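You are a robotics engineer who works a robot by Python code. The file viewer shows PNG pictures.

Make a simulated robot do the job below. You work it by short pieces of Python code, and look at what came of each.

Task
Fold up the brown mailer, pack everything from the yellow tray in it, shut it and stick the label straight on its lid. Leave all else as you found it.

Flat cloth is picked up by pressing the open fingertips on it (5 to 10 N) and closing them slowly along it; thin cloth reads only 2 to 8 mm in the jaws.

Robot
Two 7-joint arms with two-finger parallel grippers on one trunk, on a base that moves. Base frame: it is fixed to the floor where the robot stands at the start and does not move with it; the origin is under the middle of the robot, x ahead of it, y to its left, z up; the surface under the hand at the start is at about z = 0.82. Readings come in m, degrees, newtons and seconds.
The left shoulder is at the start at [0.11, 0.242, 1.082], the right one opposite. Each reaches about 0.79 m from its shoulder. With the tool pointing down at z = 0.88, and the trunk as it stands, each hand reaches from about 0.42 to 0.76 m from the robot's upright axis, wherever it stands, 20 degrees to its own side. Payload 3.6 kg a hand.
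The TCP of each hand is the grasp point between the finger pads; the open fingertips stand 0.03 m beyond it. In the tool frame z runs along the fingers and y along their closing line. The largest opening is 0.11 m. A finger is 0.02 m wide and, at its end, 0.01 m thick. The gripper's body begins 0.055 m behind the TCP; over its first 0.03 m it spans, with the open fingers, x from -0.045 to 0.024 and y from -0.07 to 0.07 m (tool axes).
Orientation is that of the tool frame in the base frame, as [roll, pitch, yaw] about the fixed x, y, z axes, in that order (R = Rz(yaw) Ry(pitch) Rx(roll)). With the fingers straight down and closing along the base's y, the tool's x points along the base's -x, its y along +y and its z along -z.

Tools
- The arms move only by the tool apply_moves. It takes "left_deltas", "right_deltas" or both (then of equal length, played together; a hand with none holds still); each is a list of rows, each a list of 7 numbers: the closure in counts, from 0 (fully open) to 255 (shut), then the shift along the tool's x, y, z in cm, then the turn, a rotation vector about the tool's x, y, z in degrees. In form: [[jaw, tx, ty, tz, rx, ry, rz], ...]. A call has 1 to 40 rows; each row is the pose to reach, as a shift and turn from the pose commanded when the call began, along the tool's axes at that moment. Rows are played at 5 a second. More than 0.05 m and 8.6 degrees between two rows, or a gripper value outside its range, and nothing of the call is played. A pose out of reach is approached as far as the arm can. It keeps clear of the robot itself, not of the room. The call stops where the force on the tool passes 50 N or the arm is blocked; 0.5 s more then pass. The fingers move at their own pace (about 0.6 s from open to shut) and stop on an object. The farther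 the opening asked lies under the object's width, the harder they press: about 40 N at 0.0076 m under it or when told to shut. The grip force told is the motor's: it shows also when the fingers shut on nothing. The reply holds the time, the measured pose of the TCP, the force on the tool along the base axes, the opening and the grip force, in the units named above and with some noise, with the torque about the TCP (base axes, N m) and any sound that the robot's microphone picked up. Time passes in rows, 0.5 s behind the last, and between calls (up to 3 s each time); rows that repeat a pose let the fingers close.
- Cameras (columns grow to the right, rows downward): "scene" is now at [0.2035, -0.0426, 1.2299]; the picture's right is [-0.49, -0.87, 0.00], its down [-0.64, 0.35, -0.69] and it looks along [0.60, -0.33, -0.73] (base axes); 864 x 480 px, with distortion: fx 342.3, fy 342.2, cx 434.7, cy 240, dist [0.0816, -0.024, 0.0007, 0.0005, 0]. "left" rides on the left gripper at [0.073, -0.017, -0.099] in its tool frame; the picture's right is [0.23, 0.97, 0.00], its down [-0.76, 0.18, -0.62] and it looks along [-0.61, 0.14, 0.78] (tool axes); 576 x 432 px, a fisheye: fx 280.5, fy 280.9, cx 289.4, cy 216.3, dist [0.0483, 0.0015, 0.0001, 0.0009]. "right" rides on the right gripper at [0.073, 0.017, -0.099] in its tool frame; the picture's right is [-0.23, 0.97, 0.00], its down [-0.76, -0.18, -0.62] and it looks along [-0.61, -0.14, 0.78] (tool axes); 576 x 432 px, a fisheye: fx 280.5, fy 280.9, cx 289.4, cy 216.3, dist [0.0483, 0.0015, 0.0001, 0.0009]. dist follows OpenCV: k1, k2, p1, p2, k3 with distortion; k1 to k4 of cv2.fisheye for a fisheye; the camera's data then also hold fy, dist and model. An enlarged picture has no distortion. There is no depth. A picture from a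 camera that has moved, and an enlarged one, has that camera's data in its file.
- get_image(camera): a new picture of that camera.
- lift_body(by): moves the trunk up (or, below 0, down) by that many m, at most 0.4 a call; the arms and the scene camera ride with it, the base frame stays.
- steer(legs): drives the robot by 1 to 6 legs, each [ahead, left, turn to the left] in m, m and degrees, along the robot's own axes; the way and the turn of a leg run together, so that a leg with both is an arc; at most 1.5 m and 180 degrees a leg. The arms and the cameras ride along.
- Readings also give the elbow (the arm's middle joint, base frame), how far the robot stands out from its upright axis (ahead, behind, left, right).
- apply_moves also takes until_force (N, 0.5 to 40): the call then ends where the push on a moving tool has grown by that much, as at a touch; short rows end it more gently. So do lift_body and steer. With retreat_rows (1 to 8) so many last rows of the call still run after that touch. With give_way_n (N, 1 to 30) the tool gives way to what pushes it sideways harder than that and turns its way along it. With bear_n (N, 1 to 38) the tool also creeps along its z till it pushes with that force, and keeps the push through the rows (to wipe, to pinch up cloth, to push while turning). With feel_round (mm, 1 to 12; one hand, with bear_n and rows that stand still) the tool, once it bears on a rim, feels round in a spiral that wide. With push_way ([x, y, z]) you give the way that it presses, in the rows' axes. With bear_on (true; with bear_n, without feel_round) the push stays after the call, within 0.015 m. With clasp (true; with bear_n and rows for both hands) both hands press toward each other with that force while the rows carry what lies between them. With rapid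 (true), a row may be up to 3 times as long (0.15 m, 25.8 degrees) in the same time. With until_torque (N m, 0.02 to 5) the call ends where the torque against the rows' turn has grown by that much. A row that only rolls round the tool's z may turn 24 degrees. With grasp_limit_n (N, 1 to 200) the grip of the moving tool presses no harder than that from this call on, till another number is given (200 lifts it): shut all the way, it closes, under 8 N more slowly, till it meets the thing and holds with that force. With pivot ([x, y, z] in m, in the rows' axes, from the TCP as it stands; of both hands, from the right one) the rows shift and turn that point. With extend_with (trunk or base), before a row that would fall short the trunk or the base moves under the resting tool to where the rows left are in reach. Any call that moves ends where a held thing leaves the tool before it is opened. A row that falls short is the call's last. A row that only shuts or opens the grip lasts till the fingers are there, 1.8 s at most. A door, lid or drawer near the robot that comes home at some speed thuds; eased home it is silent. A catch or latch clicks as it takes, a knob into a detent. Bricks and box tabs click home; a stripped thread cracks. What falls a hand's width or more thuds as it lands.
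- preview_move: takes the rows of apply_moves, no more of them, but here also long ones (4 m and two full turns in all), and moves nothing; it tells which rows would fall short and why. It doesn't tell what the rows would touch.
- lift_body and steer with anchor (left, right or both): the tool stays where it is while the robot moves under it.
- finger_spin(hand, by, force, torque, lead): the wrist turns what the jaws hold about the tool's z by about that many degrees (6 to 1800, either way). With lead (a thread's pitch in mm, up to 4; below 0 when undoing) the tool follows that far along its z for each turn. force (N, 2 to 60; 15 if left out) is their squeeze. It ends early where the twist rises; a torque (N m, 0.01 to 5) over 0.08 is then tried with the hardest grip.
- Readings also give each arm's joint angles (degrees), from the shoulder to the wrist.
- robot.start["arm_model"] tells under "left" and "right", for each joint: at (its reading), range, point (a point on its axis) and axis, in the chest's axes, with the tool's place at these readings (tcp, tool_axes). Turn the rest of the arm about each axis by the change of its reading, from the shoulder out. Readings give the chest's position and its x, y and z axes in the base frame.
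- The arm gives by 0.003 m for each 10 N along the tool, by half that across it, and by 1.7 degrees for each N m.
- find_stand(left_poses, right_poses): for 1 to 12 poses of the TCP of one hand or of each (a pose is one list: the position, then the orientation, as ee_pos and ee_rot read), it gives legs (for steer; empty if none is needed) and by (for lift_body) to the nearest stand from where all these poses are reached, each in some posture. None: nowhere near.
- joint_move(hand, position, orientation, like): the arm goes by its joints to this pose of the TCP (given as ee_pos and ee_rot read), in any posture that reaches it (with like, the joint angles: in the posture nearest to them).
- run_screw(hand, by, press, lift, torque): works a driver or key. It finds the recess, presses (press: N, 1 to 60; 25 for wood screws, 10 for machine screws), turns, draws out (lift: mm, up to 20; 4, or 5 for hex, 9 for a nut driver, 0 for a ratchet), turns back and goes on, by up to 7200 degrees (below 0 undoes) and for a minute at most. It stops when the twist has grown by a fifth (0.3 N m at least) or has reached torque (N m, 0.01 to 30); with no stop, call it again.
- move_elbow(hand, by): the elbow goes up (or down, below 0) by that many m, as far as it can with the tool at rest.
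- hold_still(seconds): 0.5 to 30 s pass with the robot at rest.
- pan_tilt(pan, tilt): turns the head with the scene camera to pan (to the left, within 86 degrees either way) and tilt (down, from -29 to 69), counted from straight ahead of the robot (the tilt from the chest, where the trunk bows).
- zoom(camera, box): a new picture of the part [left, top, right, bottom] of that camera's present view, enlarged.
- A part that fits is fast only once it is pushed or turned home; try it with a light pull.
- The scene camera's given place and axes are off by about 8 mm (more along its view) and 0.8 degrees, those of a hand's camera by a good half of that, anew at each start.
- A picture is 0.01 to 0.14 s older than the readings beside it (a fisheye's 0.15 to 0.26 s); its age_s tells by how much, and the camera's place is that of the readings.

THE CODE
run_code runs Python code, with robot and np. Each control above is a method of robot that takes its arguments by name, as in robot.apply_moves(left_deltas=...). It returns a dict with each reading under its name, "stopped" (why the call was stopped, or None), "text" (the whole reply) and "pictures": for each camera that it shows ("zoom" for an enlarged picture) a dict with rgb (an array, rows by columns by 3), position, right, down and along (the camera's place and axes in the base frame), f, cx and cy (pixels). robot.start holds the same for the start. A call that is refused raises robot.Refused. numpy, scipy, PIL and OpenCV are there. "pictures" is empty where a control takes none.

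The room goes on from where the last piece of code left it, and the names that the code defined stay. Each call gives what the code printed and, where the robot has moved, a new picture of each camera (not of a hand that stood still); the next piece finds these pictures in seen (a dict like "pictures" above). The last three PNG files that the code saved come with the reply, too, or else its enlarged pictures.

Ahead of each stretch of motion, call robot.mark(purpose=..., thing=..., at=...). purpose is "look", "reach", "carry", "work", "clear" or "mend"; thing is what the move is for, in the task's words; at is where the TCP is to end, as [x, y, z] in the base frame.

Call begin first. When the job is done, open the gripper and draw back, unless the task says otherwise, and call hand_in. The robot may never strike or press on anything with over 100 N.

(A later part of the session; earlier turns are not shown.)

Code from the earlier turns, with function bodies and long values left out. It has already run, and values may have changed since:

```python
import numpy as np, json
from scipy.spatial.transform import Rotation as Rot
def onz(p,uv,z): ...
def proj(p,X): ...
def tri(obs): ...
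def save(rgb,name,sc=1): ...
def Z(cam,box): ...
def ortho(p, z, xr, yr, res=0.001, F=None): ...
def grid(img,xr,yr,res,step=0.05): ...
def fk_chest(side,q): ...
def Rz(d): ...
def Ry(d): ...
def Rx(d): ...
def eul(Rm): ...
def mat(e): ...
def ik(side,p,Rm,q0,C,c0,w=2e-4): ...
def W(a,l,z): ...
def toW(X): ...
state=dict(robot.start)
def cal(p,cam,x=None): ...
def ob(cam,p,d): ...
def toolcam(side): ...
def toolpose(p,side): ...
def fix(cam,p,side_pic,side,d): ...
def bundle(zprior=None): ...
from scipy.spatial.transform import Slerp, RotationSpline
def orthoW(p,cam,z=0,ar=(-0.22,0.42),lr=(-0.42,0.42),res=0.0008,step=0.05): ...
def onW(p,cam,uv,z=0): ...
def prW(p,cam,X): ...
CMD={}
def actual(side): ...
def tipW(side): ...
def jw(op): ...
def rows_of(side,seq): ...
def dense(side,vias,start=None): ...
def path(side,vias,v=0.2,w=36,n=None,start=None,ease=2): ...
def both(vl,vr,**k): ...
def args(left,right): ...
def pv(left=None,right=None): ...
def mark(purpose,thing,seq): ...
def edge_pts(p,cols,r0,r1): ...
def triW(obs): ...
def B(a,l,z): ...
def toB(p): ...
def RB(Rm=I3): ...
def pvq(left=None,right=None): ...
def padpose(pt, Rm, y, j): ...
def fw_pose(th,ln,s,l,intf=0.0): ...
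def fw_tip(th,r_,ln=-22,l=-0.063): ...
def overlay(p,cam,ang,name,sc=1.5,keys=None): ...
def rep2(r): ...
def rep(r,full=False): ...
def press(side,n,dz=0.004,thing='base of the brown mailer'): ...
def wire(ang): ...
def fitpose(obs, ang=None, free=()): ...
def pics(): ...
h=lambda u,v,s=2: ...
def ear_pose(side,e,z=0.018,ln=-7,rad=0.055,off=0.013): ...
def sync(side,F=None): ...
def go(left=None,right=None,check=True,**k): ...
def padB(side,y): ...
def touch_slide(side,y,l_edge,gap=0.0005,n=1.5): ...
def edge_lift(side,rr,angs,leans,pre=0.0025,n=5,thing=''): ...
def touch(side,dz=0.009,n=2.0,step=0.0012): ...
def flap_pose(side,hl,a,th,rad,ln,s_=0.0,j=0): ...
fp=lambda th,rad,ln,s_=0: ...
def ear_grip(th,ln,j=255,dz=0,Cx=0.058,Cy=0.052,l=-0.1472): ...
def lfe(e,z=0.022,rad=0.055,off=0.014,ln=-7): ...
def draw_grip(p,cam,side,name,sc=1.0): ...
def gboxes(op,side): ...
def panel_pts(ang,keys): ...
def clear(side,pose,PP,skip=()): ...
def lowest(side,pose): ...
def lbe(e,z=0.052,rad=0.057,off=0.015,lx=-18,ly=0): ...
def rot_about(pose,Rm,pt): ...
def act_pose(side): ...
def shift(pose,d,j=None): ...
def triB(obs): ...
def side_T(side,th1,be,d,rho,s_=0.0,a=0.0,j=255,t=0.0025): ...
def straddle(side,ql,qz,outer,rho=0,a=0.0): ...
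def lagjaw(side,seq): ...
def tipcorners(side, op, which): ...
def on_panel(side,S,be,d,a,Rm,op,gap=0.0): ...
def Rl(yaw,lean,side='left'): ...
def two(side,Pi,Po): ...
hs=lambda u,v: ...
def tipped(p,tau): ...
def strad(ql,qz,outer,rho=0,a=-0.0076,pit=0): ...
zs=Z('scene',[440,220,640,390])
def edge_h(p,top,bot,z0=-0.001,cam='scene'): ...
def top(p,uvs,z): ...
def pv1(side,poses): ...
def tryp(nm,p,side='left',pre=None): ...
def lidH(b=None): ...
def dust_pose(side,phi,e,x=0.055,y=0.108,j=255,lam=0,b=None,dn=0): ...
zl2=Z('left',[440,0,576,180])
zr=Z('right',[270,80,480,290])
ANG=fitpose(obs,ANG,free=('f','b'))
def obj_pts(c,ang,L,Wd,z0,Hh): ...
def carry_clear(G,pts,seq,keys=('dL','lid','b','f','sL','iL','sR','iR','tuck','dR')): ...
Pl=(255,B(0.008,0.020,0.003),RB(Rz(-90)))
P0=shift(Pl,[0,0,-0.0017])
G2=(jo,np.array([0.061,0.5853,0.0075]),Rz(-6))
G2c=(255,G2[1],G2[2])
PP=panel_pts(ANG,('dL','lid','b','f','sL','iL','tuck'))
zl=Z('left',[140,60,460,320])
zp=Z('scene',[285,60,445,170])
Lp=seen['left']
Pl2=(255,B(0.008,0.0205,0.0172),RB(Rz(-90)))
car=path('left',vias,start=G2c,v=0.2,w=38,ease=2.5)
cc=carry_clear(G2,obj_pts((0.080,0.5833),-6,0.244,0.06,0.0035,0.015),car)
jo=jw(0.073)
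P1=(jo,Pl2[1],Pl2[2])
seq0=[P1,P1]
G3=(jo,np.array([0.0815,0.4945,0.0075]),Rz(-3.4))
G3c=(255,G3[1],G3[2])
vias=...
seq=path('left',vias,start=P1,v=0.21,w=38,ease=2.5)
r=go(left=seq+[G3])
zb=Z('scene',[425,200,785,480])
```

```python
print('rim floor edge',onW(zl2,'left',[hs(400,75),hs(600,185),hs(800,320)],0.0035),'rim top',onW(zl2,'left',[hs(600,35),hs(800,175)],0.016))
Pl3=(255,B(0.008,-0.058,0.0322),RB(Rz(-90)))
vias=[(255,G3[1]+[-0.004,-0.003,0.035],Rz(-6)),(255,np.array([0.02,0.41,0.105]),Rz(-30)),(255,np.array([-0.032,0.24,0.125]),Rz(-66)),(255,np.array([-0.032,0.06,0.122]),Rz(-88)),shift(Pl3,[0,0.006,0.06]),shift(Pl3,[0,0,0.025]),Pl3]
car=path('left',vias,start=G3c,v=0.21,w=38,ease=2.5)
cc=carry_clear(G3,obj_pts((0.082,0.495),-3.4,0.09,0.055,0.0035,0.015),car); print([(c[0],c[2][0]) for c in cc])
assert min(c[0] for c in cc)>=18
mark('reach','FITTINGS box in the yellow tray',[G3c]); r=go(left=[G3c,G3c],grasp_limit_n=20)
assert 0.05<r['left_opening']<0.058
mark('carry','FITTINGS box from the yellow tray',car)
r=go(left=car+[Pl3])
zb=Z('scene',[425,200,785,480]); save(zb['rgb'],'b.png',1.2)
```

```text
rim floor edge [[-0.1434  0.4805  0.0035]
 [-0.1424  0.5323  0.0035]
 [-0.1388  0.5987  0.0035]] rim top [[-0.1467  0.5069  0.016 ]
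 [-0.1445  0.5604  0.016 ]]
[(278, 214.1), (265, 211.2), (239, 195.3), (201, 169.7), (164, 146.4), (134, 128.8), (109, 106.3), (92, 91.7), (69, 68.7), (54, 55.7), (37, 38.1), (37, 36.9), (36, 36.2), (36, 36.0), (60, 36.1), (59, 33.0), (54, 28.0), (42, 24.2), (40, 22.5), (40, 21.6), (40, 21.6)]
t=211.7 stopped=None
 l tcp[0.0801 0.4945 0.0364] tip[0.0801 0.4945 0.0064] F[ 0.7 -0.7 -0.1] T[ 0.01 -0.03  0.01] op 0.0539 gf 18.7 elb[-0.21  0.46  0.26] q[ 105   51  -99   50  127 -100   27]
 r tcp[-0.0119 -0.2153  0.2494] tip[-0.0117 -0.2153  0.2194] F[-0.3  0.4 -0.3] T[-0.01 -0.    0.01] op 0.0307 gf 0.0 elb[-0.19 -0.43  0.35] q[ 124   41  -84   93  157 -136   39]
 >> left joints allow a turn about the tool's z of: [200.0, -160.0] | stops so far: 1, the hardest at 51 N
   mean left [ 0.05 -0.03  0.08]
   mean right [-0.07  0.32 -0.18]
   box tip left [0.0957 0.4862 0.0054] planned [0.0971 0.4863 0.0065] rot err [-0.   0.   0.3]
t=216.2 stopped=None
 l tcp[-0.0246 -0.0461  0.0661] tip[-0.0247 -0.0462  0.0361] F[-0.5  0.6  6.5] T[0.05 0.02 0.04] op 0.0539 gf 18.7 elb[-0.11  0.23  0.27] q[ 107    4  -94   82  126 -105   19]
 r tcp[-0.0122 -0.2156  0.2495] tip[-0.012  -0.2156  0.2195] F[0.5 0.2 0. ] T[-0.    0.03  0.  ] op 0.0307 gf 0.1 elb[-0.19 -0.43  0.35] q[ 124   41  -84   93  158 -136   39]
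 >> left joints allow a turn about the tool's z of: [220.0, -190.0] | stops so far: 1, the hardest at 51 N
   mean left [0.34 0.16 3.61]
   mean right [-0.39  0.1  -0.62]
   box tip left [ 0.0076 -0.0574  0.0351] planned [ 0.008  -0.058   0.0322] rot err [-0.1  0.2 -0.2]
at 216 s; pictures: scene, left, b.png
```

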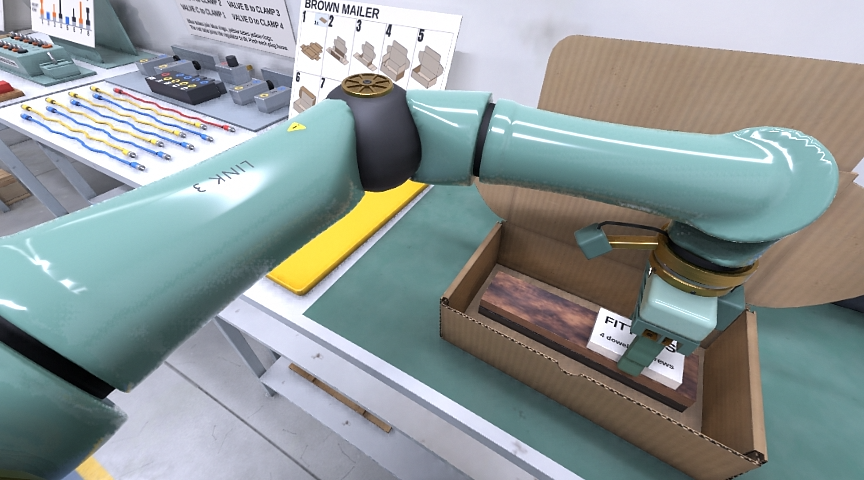

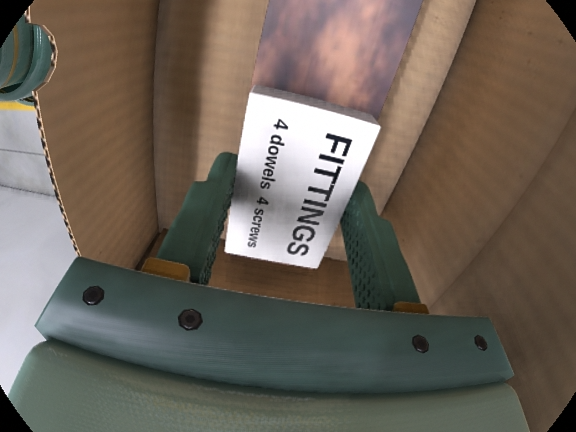

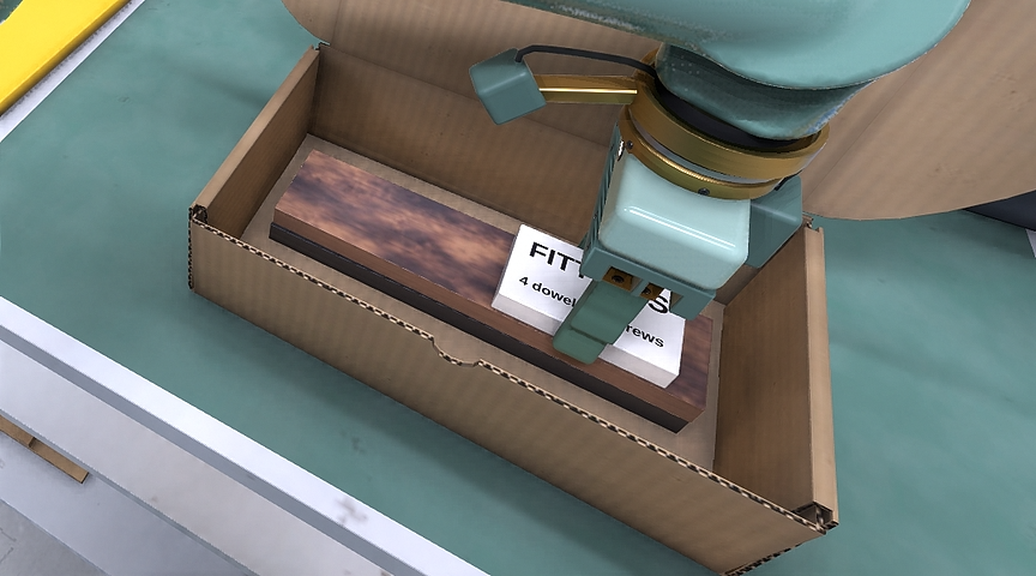

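```python
P1=shift((jw(0.068),Pl3[1],Pl3[2]),[0,0,0.0015]); seq0=[P1,P1]
jo=jw(0.054)
G4=(jo,np.array([-0.0950,0.5825,0.0072]),Rz(-83.7)); G4c=(255,G4[1],G4[2])
vias=[shift(P1,[0,0.002,0.04]),shift(P1,[-0.004,0.04,0.075]),(jo,np.array([-0.045,0.17,0.125]),Rz(-89)),(jo,np.array([-0.075,0.42,0.11]),Rz(-86)),(jo,G4[1]+[0.002,-0.015,0.062],Rz(-84)),(jo,G4[1]+[0,0,0.028],G4[2]),G4]
seq=path('left',vias,start=P1,v=0.22,w=38,ease=2.5)
seq=[((P1[0] if i<4 else jo),p[1],p[2]) for i,p in enumerate(seq)]
print([clear('left',p,PP)[0][0] for p in seq[:14]],len(seq))
mark('clear','FITTINGS box from the yellow tray',seq0); r=go(left=seq0)
mark('reach','TOUCH-UP WAX box in the yellow tray',seq); r=go(left=seq+[G4])
zb=Z('scene',[425,200,785,480]); save(zb['rgb'],'b.png',1.2)
```

```text
[22.1, 23.6, 28.1, 33.3, 38.9, 44.9, 40.9, 46.5, 62.7, 79.2, 112.0, 150.6, 186.9, 225.7] 20
t=216.9 stopped=None
 l tcp[-0.0249 -0.0461  0.0652] tip[-0.0249 -0.0462  0.0352] F[ 0.1 -0.9  0.1] T[-0.01 -0.01 -0.02] op 0.0681 gf 0.1 elb[-0.11  0.23  0.27] q[ 107    4  -94   82  126 -105   19]
 r tcp[-0.012  -0.2158  0.2494] tip[-0.0118 -0.2157  0.2194] F[ 0.8 -0.1  0.3] T[-0.04  0.02  0.04] op 0.0307 gf 0.1 elb[-0.19 -0.43  0.35] q[ 124   41  -84   93  158 -136   39]
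 >> left joints allow a turn about the tool's z of: [220.0, -190.0] | stops so far: 1, the hardest at 51 N
   box tip left [ 0.0074 -0.0575  0.0342] planned [ 0.008  -0.058   0.0337] rot err [-0.1  0.1 -0.1]
t=221.1 stopped=None
 l tcp[-0.0942  0.5834  0.0369] tip[-0.0942  0.5836  0.0069] F[ 0.4 -0.3  0.3] T[-0.02 -0.02 -0.02] op 0.0540 gf 0.1 elb[-0.38  0.55  0.26] q[ 100   88  -91   86  122 -102  -53]
 r tcp[-0.012  -0.2154  0.2495] tip[-0.0118 -0.2153  0.2195] F[-0.6  0.4 -0.3] T[ 0.03  0.01 -0.03] op 0.0307 gf 0.1 elb[-0.19 -0.43  0.35] q[ 124   41  -84   93  158 -136   39]
 >> left joints allow a turn about the tool's z of: [120.0, -220.0] | stops so far: 1, the hardest at 51 N
   mean left [ 0.23  0.53 -0.23]
   mean right [ 0.05 -0.2  -0.18]
   box tip left [-0.0813  0.5699  0.0059] planned [-0.0821  0.5688  0.0062] rot err [0.3 0.  0. ]
at 221 s; pictures: scene, left, b.png
```

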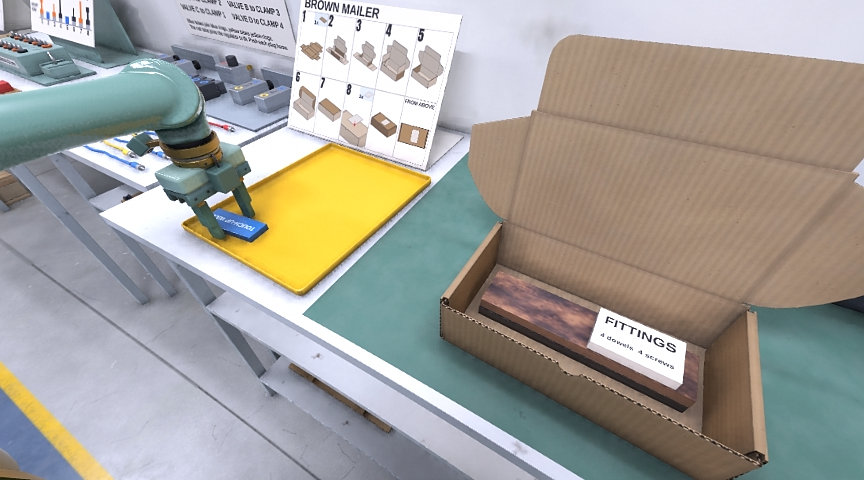

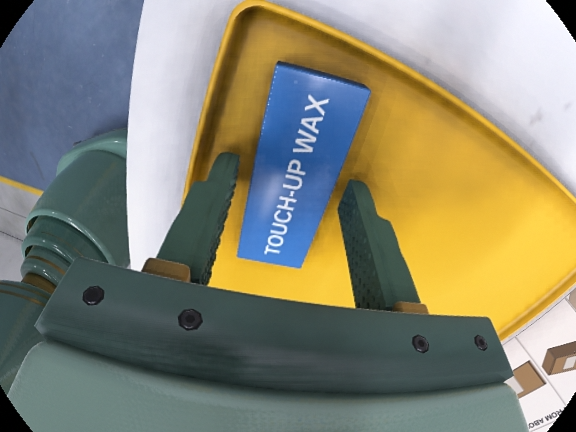

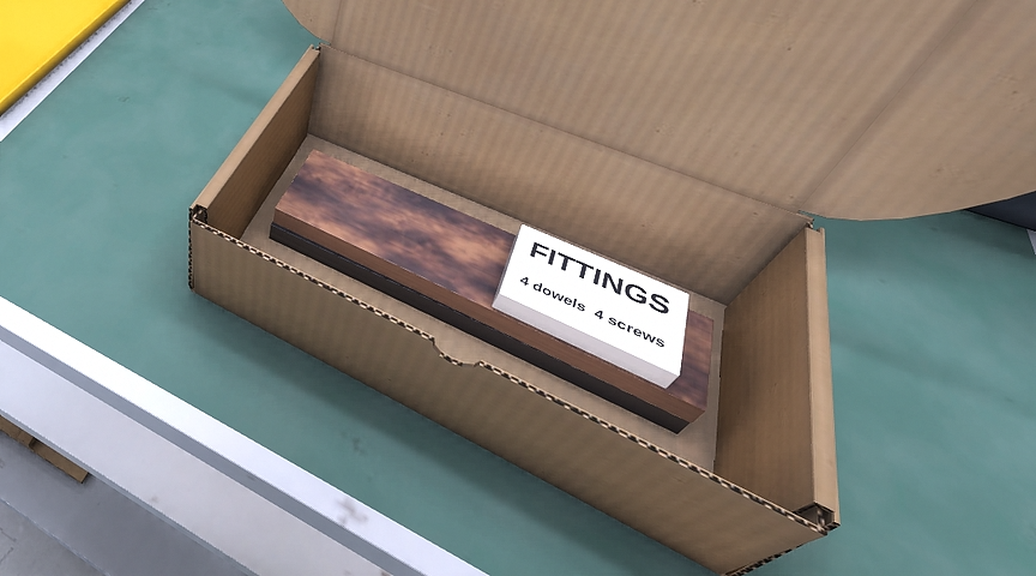

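```python
Pl4=(255,B(0.008,0.053,0.0343),RB(Rz(-90)))
vias=[(255,G4[1]+[0,-0.003,0.035],Rz(-84)),(255,np.array([-0.08,0.47,0.105]),Rz(-85)),(255,np.array([-0.045,0.24,0.122]),Rz(-89)),shift(Pl4,[-0.002,0.02,0.075]),shift(Pl4,[0,0,0.028]),Pl4]
car=path('left',vias,start=G4c,v=0.21,w=38,ease=2.5)
cc=carry_clear(G4,obj_pts((-0.0955,0.583),96.3,0.11,0.04,0.0035,0.011),car); print([(c[0],c[2][0]) for c in cc])
assert min(c[0] for c in cc)>=15
mark('reach','TOUCH-UP WAX box in the yellow tray',[G4c]); r=go(left=[G4c,G4c])
assert 0.035<r['left_opening']<0.043
mark('carry','TOUCH-UP WAX box from the yellow tray',car)
r=go(left=car+[Pl4])
zb=Z('scene',[425,200,785,480]); save(zb['rgb'],'b.png',1.2)
```

```text
[(363, 344.9), (353, 342.7), (324, 320.7), (287, 287.4), (250, 251.7), (214, 215.1), (179, 179.4), (147, 145.8), (115, 109.6), (79, 77.2), (47, 56.7), (34, 49.5), (33, 36.3), (30, 35.3), (26, 28.8), (32, 24.7), (35, 22.6), (35, 21.8), (35, 21.8)]
t=222.5 stopped=None
 l tcp[-0.096   0.5839  0.0382] tip[-0.096   0.584   0.0082] F[-0.  -0.5  2.3] T[-0.05 -0.02 -0.01] op 0.0382 gf 19.4 elb[-0.38  0.55  0.26] q[ 100   87  -91   86  122 -102  -53]
 r tcp[-0.0121 -0.2155  0.2494] tip[-0.0119 -0.2154  0.2194] F[-0.6  0.4 -0.4] T[-0.    0.04 -0.05] op 0.0307 gf 0.2 elb[-0.19 -0.43  0.35] q[ 124   41  -84   93  158 -136   39]
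 >> left joints allow a turn about the tool's z of: [120.0, -220.0] | stops so far: 1, the hardest at 51 N
   mean left [-0.03  0.3   0.71]
   mean right [ 0.06 -0.12 -0.2 ]
   box tip left [-0.0831  0.5703  0.0072] planned [-0.0821  0.5688  0.0062] rot err [0.3 0.1 0. ]
t=226.6 stopped=None
 l tcp[-0.0211  0.0622  0.0667] tip[-0.0212  0.0623  0.0367] F[ 0.4 -0.6  5.8] T[ 0.04  0.01 -0.01] op 0.0382 gf 18.8 elb[-0.13  0.33  0.27] q[ 107   22  -93   97  125 -106   16]
 r tcp[-0.0121 -0.2158  0.2494] tip[-0.0119 -0.2158  0.2194] F[ 0.1  0.1 -0.4] T[-0.03 -0.01  0.  ] op 0.0307 gf 0.1 elb[-0.19 -0.42  0.35] q[ 124   41  -84   93  157 -136   39]
 >> left joints allow a turn about the tool's z of: [220.0, -200.0] | stops so far: 1, the hardest at 51 N
   mean left [ 0.78 -0.78  3.5 ]
   mean right [ 0.05 -0.32 -0.06]
   box tip left [0.0078 0.0511 0.0357] planned [0.008  0.053  0.0343] rot err [0.1 0.1 0.3]
at 227 s; pictures: scene, left, b.png
```

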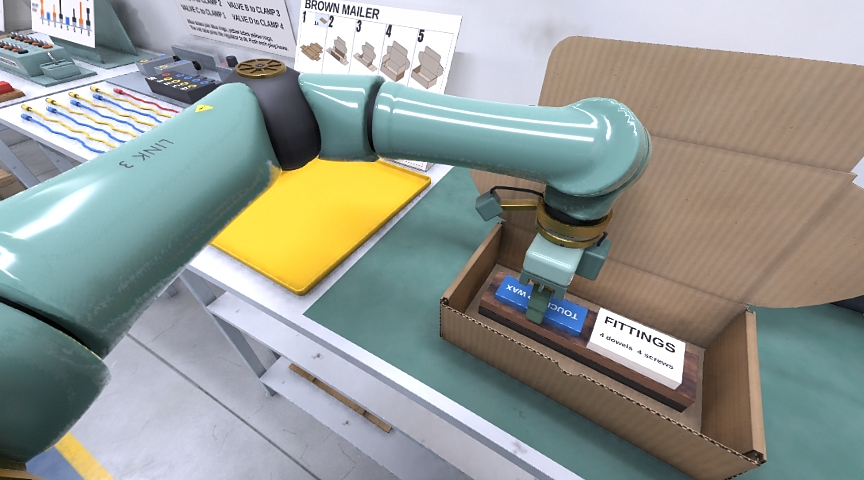

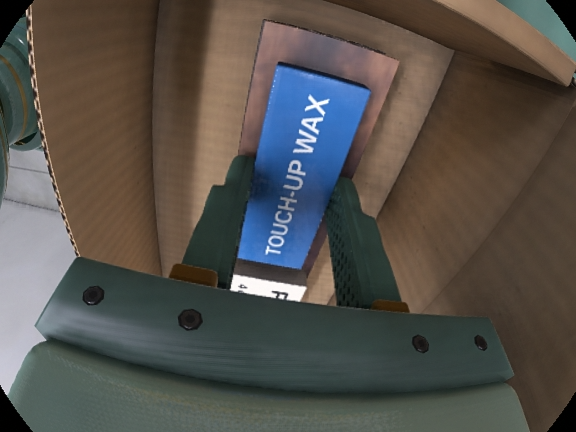

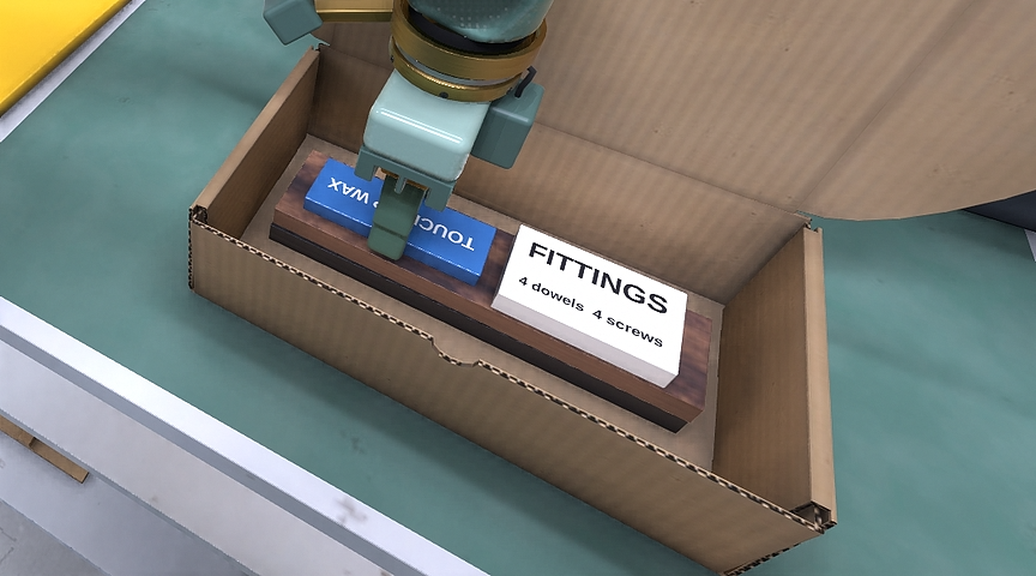

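```python
Sold=seen['scene']
robot.mark(purpose='look',thing='lid of the brown mailer',at=[float(x) for x in state['left_ee_pos']])
r=rep(robot.pan_tilt(pan=0,tilt=40))
P=pics(); save(P['scene']['rgb'],'a.png',1.5); save(P['right']['rgb'],'b.png',1.5)
zd=Z('scene',[490,90,650,270]); save(zd['rgb'],'c.png',1.5)
```

```text
t=228.0 stopped=None
 l tcp[-0.0213  0.0624  0.0667] tip[-0.0214  0.0625  0.0367] F[ 0.4 -0.5  3.7] T[ 0.04 -0.03  0.02] op 0.0382 gf 18.9 elb[-0.13  0.33  0.27] q[ 107   22  -93   97  125 -106   16]
 r tcp[-0.0121 -0.2157  0.2494] tip[-0.0119 -0.2157  0.2194] F[-0.1 -1.   0.1] T[-0.01  0.02  0.01] op 0.0307 gf 0.1 elb[-0.19 -0.42  0.35] q[ 124   41  -84   93  157 -136   39]
 >> stops so far: 1, the hardest at 51 N
at 228 s; pictures: scene, a.png, b.png, c.png
```

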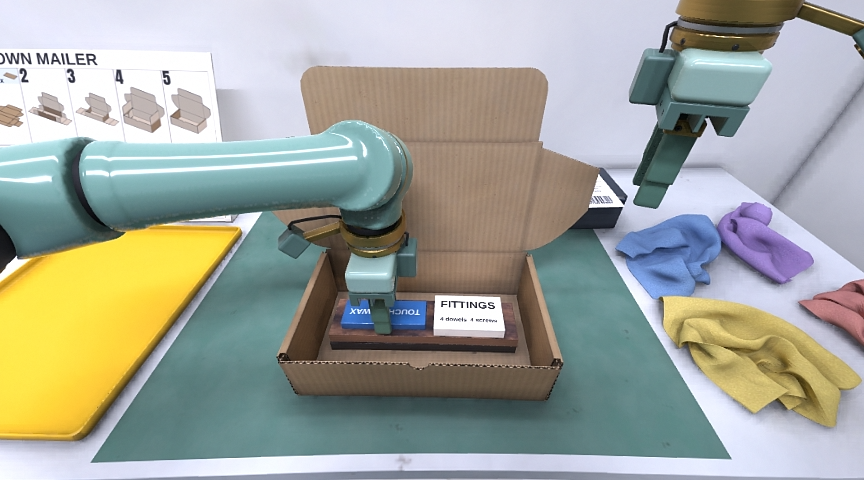

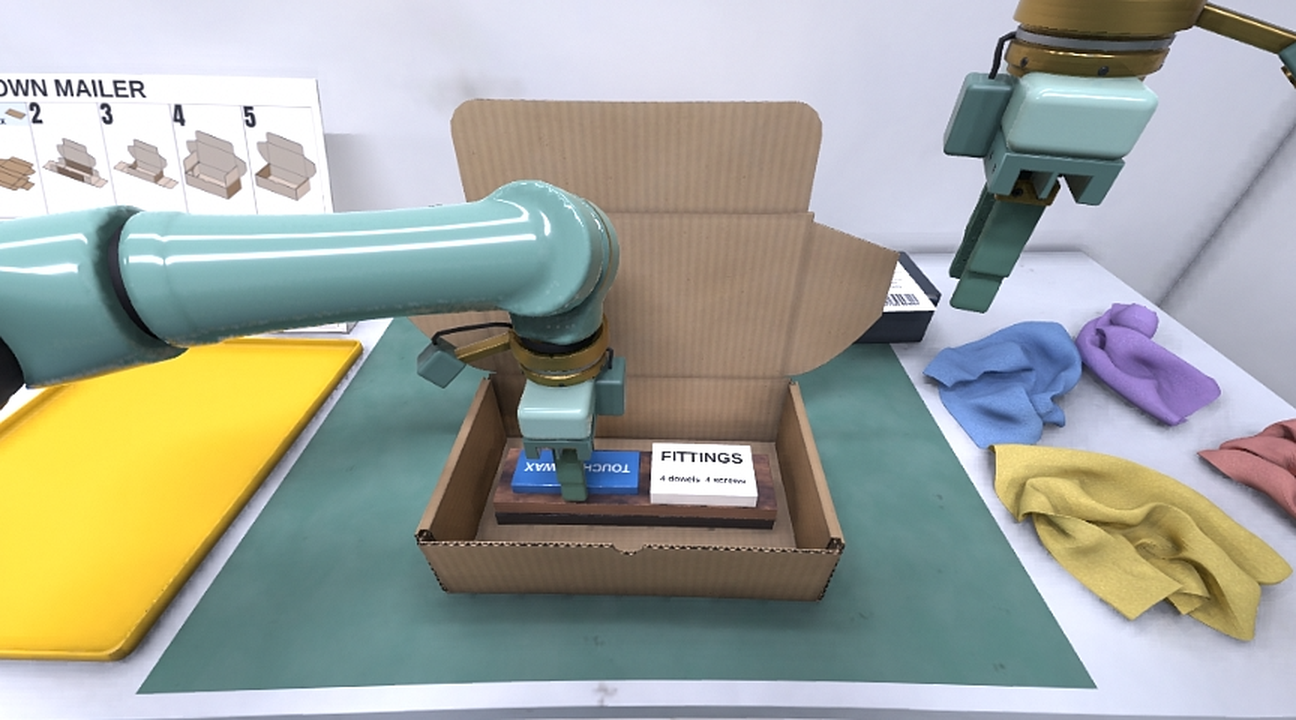

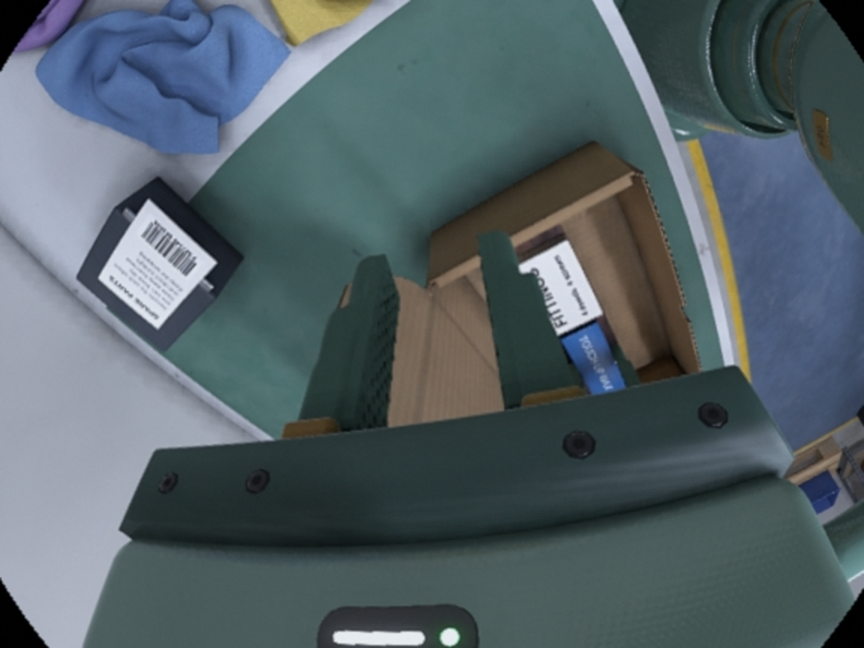

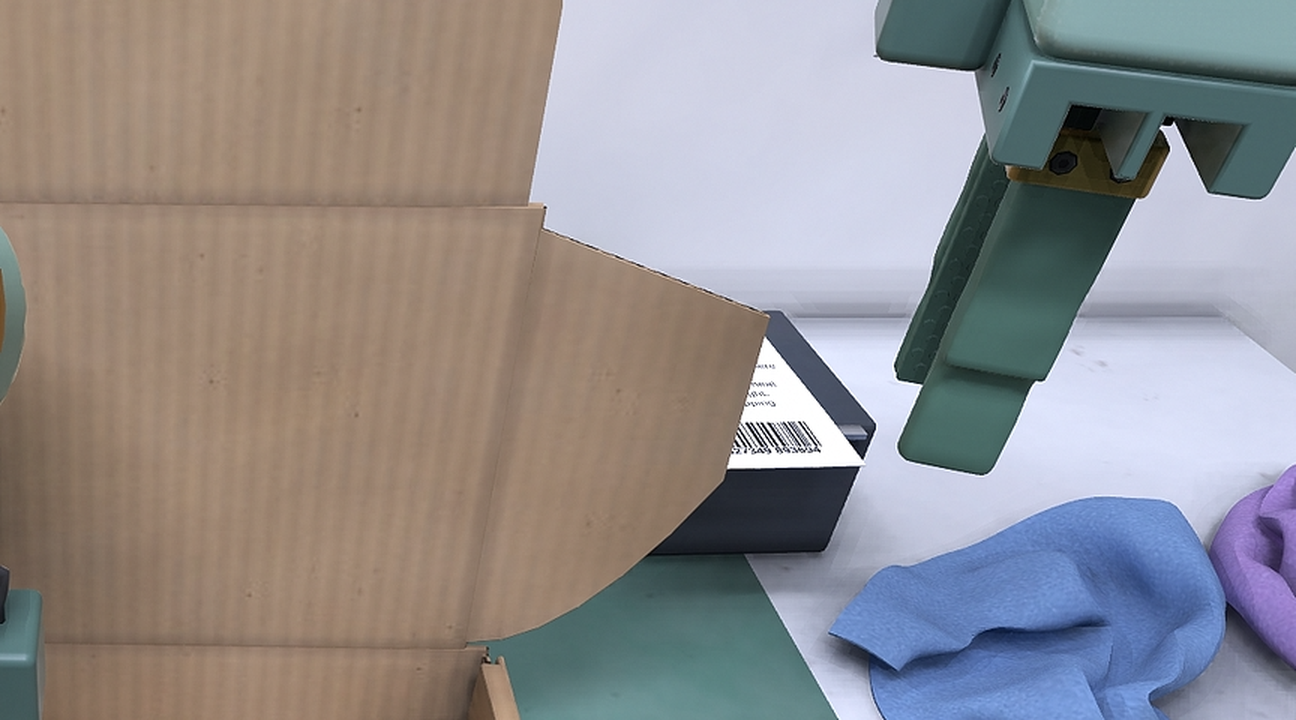

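```python
Sp=P['scene']
obs=[(Sp,'scene',hs(419,542),'f',2),(Sp,'scene',hs(841,551),'f',3),(Sp,'scene',hs(443,589),'sL',0),(Sp,'scene',hs(822,597),'sR',0),(zd,'scene',hs(543,207),'lid',3),(zd,'scene',hs(768,317),'dR',5),(zd,'scene',hs(724,478),'dR',4),(zd,'scene',hs(486,650),'b',3),(zd,'scene',hs(502,660),'sR',2),
     (Sold,'scene',[541,115],'lid',2)][:-1]+[(P['right'],'right',hs(596,142),'sR',0),(P['right'],'right',hs(430,235),'sR',1),(P['right'],'right',hs(640,173),'f',3)]
ANG.update(lid=0,dR=0,dL=0)
ANG=fitpose(obs,ANG,free=('f','b','lid')); print(ANG)
phi0=ANG['b']+ANG['lid']-90; print(phi0)
P1=shift((jw(0.052),Pl4[1],Pl4[2]),[0,0,0.0012]); jo=jw(0.036)
HL=dust_pose('left',phi0,0,y=0.152,j=jo); HR=dust_pose('right',phi0,0,y=0.152,j=jo)
vl=[shift(P1,[0,0,0.04]),shift(P1,[0,0.03,0.10]),(jo,B(0.012,0.165,0.205),RB(Rz(-90))),(jo,B(0.055,0.198,0.243),HL[2]),HL]
vr=[(jo,B(0.06,-0.207,0.243),RB(Ry(2)@Rz(82))),HR]
sl=path('left',vl,start=P1,v=0.18); sl=[((P1[0] if i<4 else jo),p[1],p[2]) for i,p in enumerate(sl)]
sr=path('right',vr,n=7); sr=[(CMD['right'][0],)+tipW('right')]*(len(sl)-7)+[(jo,p[1],p[2]) for p in sr]
PP=panel_pts(ANG,('dL','dR','lid','b','f','sL','iL','tuck'))
print([clear('left',p,PP)[0] for p in sl]); print([clear('right',p,PP)[0] for p in sr[-7:]])
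print(pvq([P1,P1]+sl,[sr[0]]*2+sr))
```

```text
fit [-0.0303  0.0117 -1.4729 86.4636 87.451  -2.4827] res mm [-2.8  0.1 -0.3 -0.5  0.2  4.2 -1.3  4.3  1.6 -1.3  1.7 -1.5  0.7 -0.   0.9 -0.2 -0.5 -1.7 -1.9 -0.1 -0.4  0.5  0.5  1.3]
{'f': np.float64(86.46362247144906), 'fL': 90, 'fR': 90, 'bR': 90, 'b': np.float64(87.45101292123175), 'bL': np.float64(86.25855721382476), 'sL': 90, 'iL': 180, 'sR': 90, 'iR': 180, 'lid': np.float64(-2.4827085171273113), 'dR': 0, 'dL': 0}
-5.031695595895556
[(22.4, 'body', 'lid'), (24.6, 'body', 'lid'), (27.5, 'body', 'lid'), (29.9, 'body', 'lid'), (31.9, 'body', 'lid'), (33.1, 'body', 'tuck'), (33.4, 'body', 'tuck'), (31.6, 'body', 'tuck'), (36.4, 'f+t', 'dL'), (21.3, 'f+t', 'dL'), (20.4, 'f+t', 'dL'), (23.5, 'f+t', 'dL')]
[(43.5, 'f-t', 'dR'), (38.9, 'f-t', 'dR'), (34.2, 'f-t', 'dR'), (28.7, 'f-t', 'dR'), (22.6, 'f-t', 'dR'), (21.7, 'f-t', 'dR'), (23.5, 'f+t', 'dR')]
every row is in reach
at 228 s; pictures: scene
```

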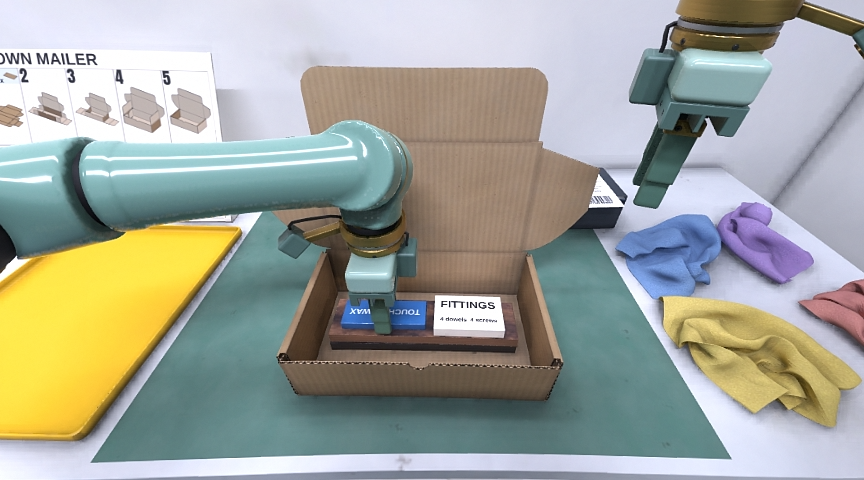

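```python
mark('clear','TOUCH-UP WAX box from the yellow tray',[P1]); r=go(left=[P1,P1])
mark('reach','dust flaps of the brown mailer',sl)
r=go(sl+[sl[-1]],sr+[sr[-1]])
zl=Z('left',[170,80,410,320]); zr=Z('right',[170,80,410,320]); zs=Z('scene',[230,90,650,410])
save(zl['rgb'],'a.png',1.5); save(zr['rgb'],'b.png',1.5); save(zs['rgb'],'c.png',1.5)
```

```text
t=228.6 stopped=None
 l tcp[-0.0193  0.0637  0.0669] tip[-0.0194  0.0638  0.0369] F[ 0.3 -0.1  0. ] T[0.01 0.03 0.03] op 0.0516 gf 0.2 elb[-0.13  0.33  0.27] q[ 107   23  -93   97  125 -106   16]
 r tcp[-0.0119 -0.2155  0.2495] tip[-0.0118 -0.2155  0.2195] F[ 0.5 -0.6 -0.9] T[ 0.01 -0.01  0.  ] op 0.0307 gf 0.0 elb[-0.19 -0.42  0.35] q[ 124   41  -84   93  157 -136   39]
 >> left joints allow a turn about the tool's z of: [220.0, -200.0] | stops so far: 1, the hardest at 51 N
   box tip left [0.0096 0.0524 0.0359] planned [0.0081 0.0527 0.0355] rot err [0.1 0.2 0.3]
Traceback (most recent call last):
  File "code140", line 3, in <module>
    r=go(sl+[sl[-1]],sr+[sr[-1]])
  File "code49", line 10, in go
    if 'every row is in reach' not in t: raise RuntimeError(t)
                                         ^^^^^^^^^^^^^^^^^^^^^
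RuntimeError: left hand would fall short: row 10 (row 10: joint 5 at its end (1 is at the shoulder); short by 0.005 m and 1.0 degrees; another posture of the arm reaches the last pose; with extend_with the robot looks for a place from which the rows are in reach)
at 229 s; pictures: scene, left
```

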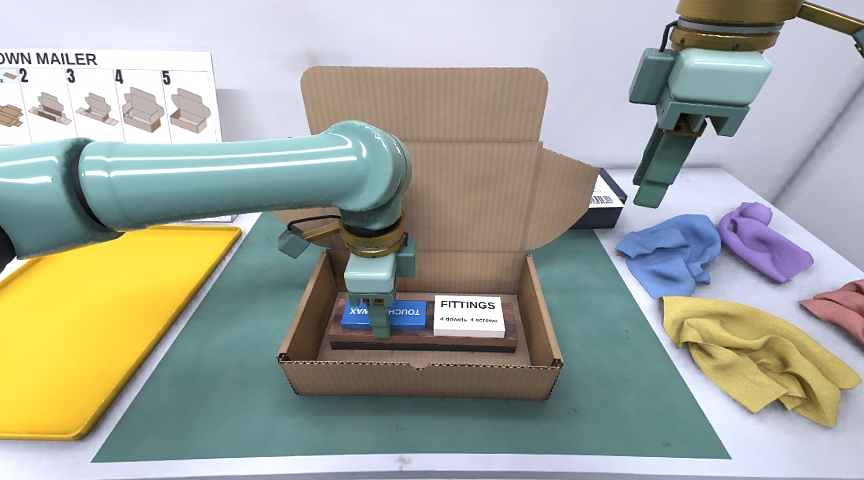

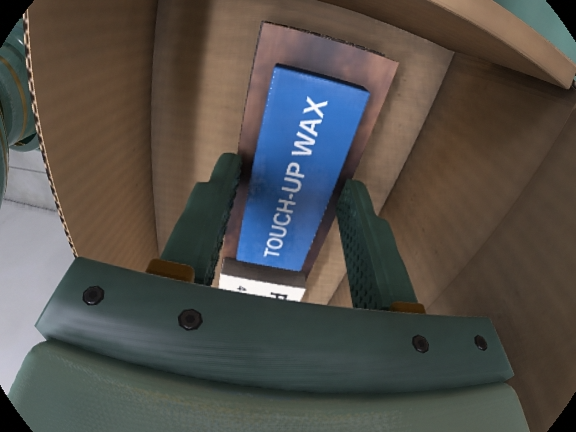

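```python
def approach(lam,y=0.152):
    HL=dust_pose('left',phi0,0,y=y,j=jo,lam=lam); HR=dust_pose('right',phi0,0,y=y,j=jo,lam=lam)
    vl=[shift(P1,[0,0,0.04]),shift(P1,[0,0.03,0.10]),(jo,B(0.012,0.165,0.2),RB(Rz(-90)@Ry(-lam*0.7))),(jo,B(0.055,0.198,0.238),HL[2]),HL]
    vr=[(jo,B(0.06,-0.207,0.238),RB(Ry(2)@Rz(82)@Ry(-lam*0.6))),HR]
    sl=path('left',vl,v=0.18); sl=[((P1[0] if i<4 else jo),p[1],p[2]) for i,p in enumerate(sl)]
    sr=path('right',vr,n=7); sr=[(CMD['right'][0],)+tipW('right')]*(len(sl)-7)+[(jo,p[1],p[2]) for p in sr]
    return sl,sr
for lam in(0,6,12,18):
    sl,sr=approach(lam,0.147)
    for side,s in(('left',sl),('right',sr)):
        ps_=[dust_pose(side,phi0,0,lam=lam)]+[dust_pose(side,ph,e,lam=lam) for ph,e in[(-5,23),(-5,46),(-3,70),(0,92),(10,95),(20,95),(30,93),(38,92)]]
        print(lam,side,pvq(**{side:s+ps_})[:200])
```

```text
0 left every row is in reach
0 right every row is in reach
6 left every row is in reach
6 right every row is in reach
12 left left hand would fall short: row 21 (row 21: joint 4 at its end (1 is at the shoulder); short by 0.01 m and 4.0 degrees; the last pose is in reach with the trunk moved by 0.05 m; with extend_with the r
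12 right right hand would fall short: row 21 (row 21: joint 4 at its end (1 is at the shoulder); short by 0.003 m and 1.0 degrees; the last pose is in reach with the trunk moved by 0.05 m; with extend_with the
18 left left hand would fall short: row 21 (row 21: joint 4 at its end (1 is at the shoulder); short by 0.022 m and 9.0 degrees; the last pose is in reach with the trunk moved by 0.1 m; with extend_with the r
18 right right hand would fall short: row 21 (row 21: joint 4 at its end (1 is at the shoulder); short by 0.012 m and 5.0 degrees; the last pose is in reach with the trunk moved by 0.05 m; with extend_with the
at 229 s; pictures: scene
```

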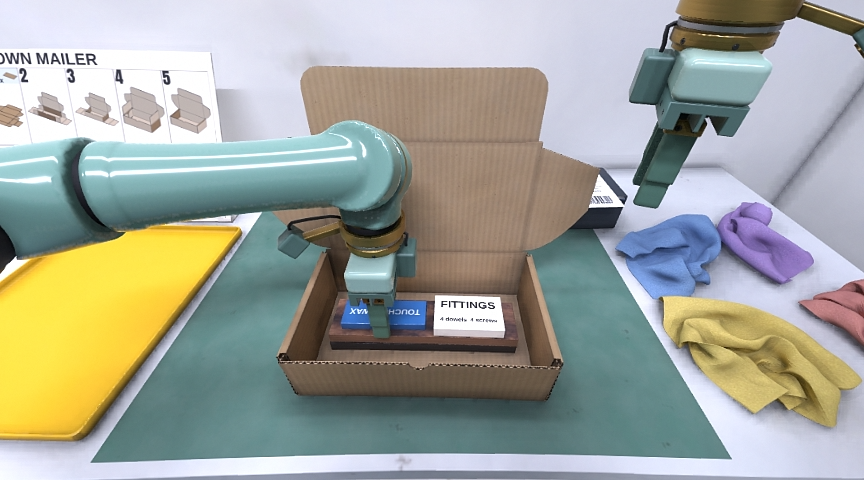

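```python
def tuck_pose(phi,tau,d=0.048,ins=0.016,j=255,dn=0,b=None,yaw=0,side='right'):
    sg=1 if side=='left' else -1
    C=lidH(b)+Ry(-phi)@np.array([0,0,0.159]); Rt_=Ry(-(phi+tau)); u=Rt_[:,2]; zc_=np.array([0,sg*1.,0])
    Rm=np.stack([u,np.cross(zc_,u),zc_],1)@Ry(yaw)
    pt=C+d*u+np.array([0,sg*(0.1345-ins),0])+dn*Rt_[:,0]
    return (j,B(*pt),RB(Rm))
lam=3
sl,sr=approach(lam,0.147)
ps_=[dust_pose('right',phi0,0,lam=lam)]+[dust_pose('right',ph,e,lam=lam) for ph,e in[(-5,46),(0,92),(20,95),(38,92)]]
out=dust_pose('right',38,92,lam=lam,y=0.15)
for yaw in(0,15):
    tk=[out,shift(out,[0,-0.05,0.01]),tuck_pose(38,0,ins=-0.03,yaw=yaw)]+[tuck_pose(ph,ta,yaw=yaw) for ph,ta in[(38,0),(42,25),(46,50),(52,75),(58,97),(63,99),(68,98)]]+[tuck_pose(68,98,ins=-0.04,yaw=yaw)]
    print(yaw,pvq(right=sr[-7:]+ps_+tk)[:400])
print([np.round(toB(p[1]),3) for p in tk])
```

```text
0 right hand would fall short: row 14, 15, 16, 17, 18, 19, 20, 21 (row 14: joint 4 at its end (1 is at the shoulder); short by 0.035 m and 0.0 degrees; another posture of the arm reaches the last pose; with extend_with the robot looks for a place from which the rows are in reach)
15 right hand would fall short: row 14, 15, 16, 17, 18, 19, 20, 21, 22, 23 (row 14: joint 4 at its end (1 is at the shoulder); short by 0.035 m and 0.0 degrees; another posture of the arm reaches the last pose; with extend_with the robot looks for a place from which the rows are in reach)
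[array([-0.049, -0.137,  0.168]), array([-0.049, -0.187,  0.178]), array([-0.041, -0.164,  0.247]), array([-0.041, -0.119,  0.247]), array([-0.064, -0.119,  0.221]), array([-0.075, -0.119,  0.189]), array([-0.077, -0.119,  0.153]), array([-0.068, -0.119,  0.125]), array([-0.07 , -0.119,  0.11 ]), array([-0.072, -0.119,  0.097]), array([-0.072, -0.175,  0.097])]
at 229 s; pictures: scene
```

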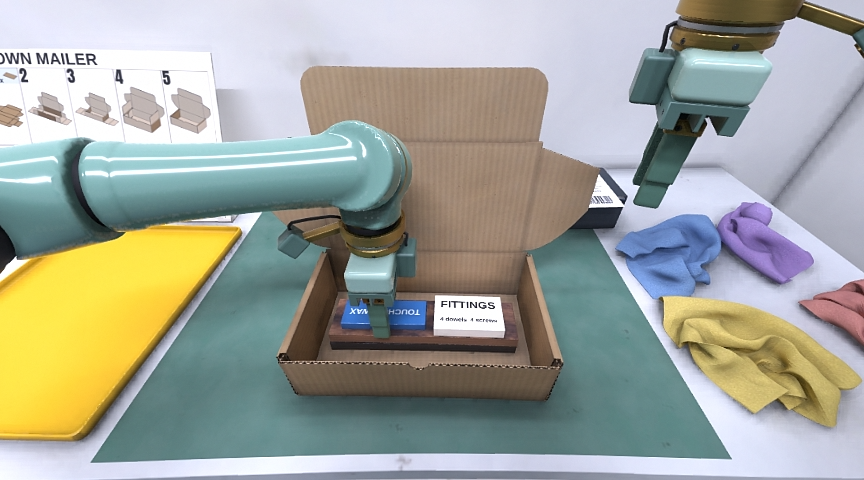

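```python
lam=0
sl,sr=approach(lam,0.147)
def release_path(side,ph,jo):
    sg=1 if side=='left' else -1
    p0=dust_pose(side,ph,91,j=jo); 
    p1=dust_pose(side,ph,91,j=jo,x=0.064,y=0.141)
    return p0,p1
for ph in(30,27):
    ps_=[dust_pose('right',phi0,0,lam=lam)]+[dust_pose('right',p,e,lam=lam) for p,e in[(-5,46),(0,92),(20,95),(ph,92)]]
    p0,p1=release_path('right',ph,jw(0.012))
    T0=tuck_pose(ph,0,ins=-0.022,j=jw(0.03))
    Rmid=Slerp([0,1],Rot.from_matrix([p1[2],T0[2]]))
    m1=(jw(0.02),shift(p1,[0.0,-0.03,0.012])[1],Rmid(0.2).as_matrix()); m2=(jw(0.03),shift(T0,[-0.01,-0.015,-0.025])[1],Rmid(0.65).as_matrix())
    tk=[p1,m1,m2,T0]+[tuck_pose(p,ta) for p,ta in[(ph,0),(ph+6,25),(44,50),(52,75),(58,97),(63,99),(68,98)]]+[tuck_pose(68,98,ins=-0.04)]
    print(ph,pvq(right=sr[-7:]+ps_+tk)[:400])
    PP=panel_pts(dict(ANG,lid=ph+90-ANG['b'],dL=91,dR=91),('dL','dR','lid','b','f','sR','iR','tuck'))
    s=path('right',tk[:4],start=p0,v=0.15,w=38); print(len(s),[clear('right',p,PP)[0] for p in s])
```

```text
30 right hand would fall short: row 14, 15, 16, 22 (row 14: joint 4 at its end (1 is at the shoulder); short by 0.01 m and 6.0 degrees; another posture of the arm reaches the last pose; with extend_with the robot looks for a place from which the rows are in reach)
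20 [(5.9, 'f-t', 'dR'), (6.2, 'f-t', 'dR'), (12.0, 'f+t', 'dR'), (16.0, 'f+t', 'dR'), (22.0, 'f+t', 'dR'), (27.7, 'f+t', 'dR'), (33.3, 'f+t', 'dR'), (38.6, 'f+t', 'dR'), (42.6, 'f+t', 'dR'), (45.2, 'f+t', 'tuck'), (42.7, 'f+t', 'tuck'), (40.7, 'f+t', 'tuck'), (39.5, 'f+t', 'tuck'), (38.5, 'f+t', 'tuck'), (36.9, 'f+t', 'tuck'), (34.9, 'f+t', 'tuck'), (31.9, 'f-t', 'tuck'), (29.1, 'f-t', 'tuck'), (27.2, 'f-t', 'tuck'), (26.6, 'f+t', 'tuck')]
27 right hand would fall short: row 15, 22 (row 15: joint 4 at its end (1 is at the shoulder); short by 0.039 m and 49.0 degrees; another posture of the arm reaches the last pose; with extend_with the robot looks for a place from which the rows are in reach)
20 [(5.9, 'f-t', 'dR'), (6.2, 'f-t', 'dR'), (12.2, 'f+t', 'dR'), (16.3, 'f+t', 'dR'), (22.4, 'f+t', 'dR'), (28.2, 'f+t', 'dR'), (33.7, 'f+t', 'dR'), (38.8, 'f+t', 'dR'), (42.5, 'f+t', 'dR'), (45.1, 'f+t', 'tuck'), (42.3, 'f+t', 'tuck'), (40.1, 'f+t', 'tuck'), (38.8, 'f+t', 'tuck'), (37.9, 'f+t', 'tuck'), (36.4, 'f+t', 'tuck'), (34.5, 'f+t', 'tuck'), (32.1, 'f+t', 'tuck'), (29.2, 'f-t', 'tuck'), (27.2, 'f-t', 'tuck'), (26.6, 'f+t', 'tuck')]
at 229 s; pictures: scene
```

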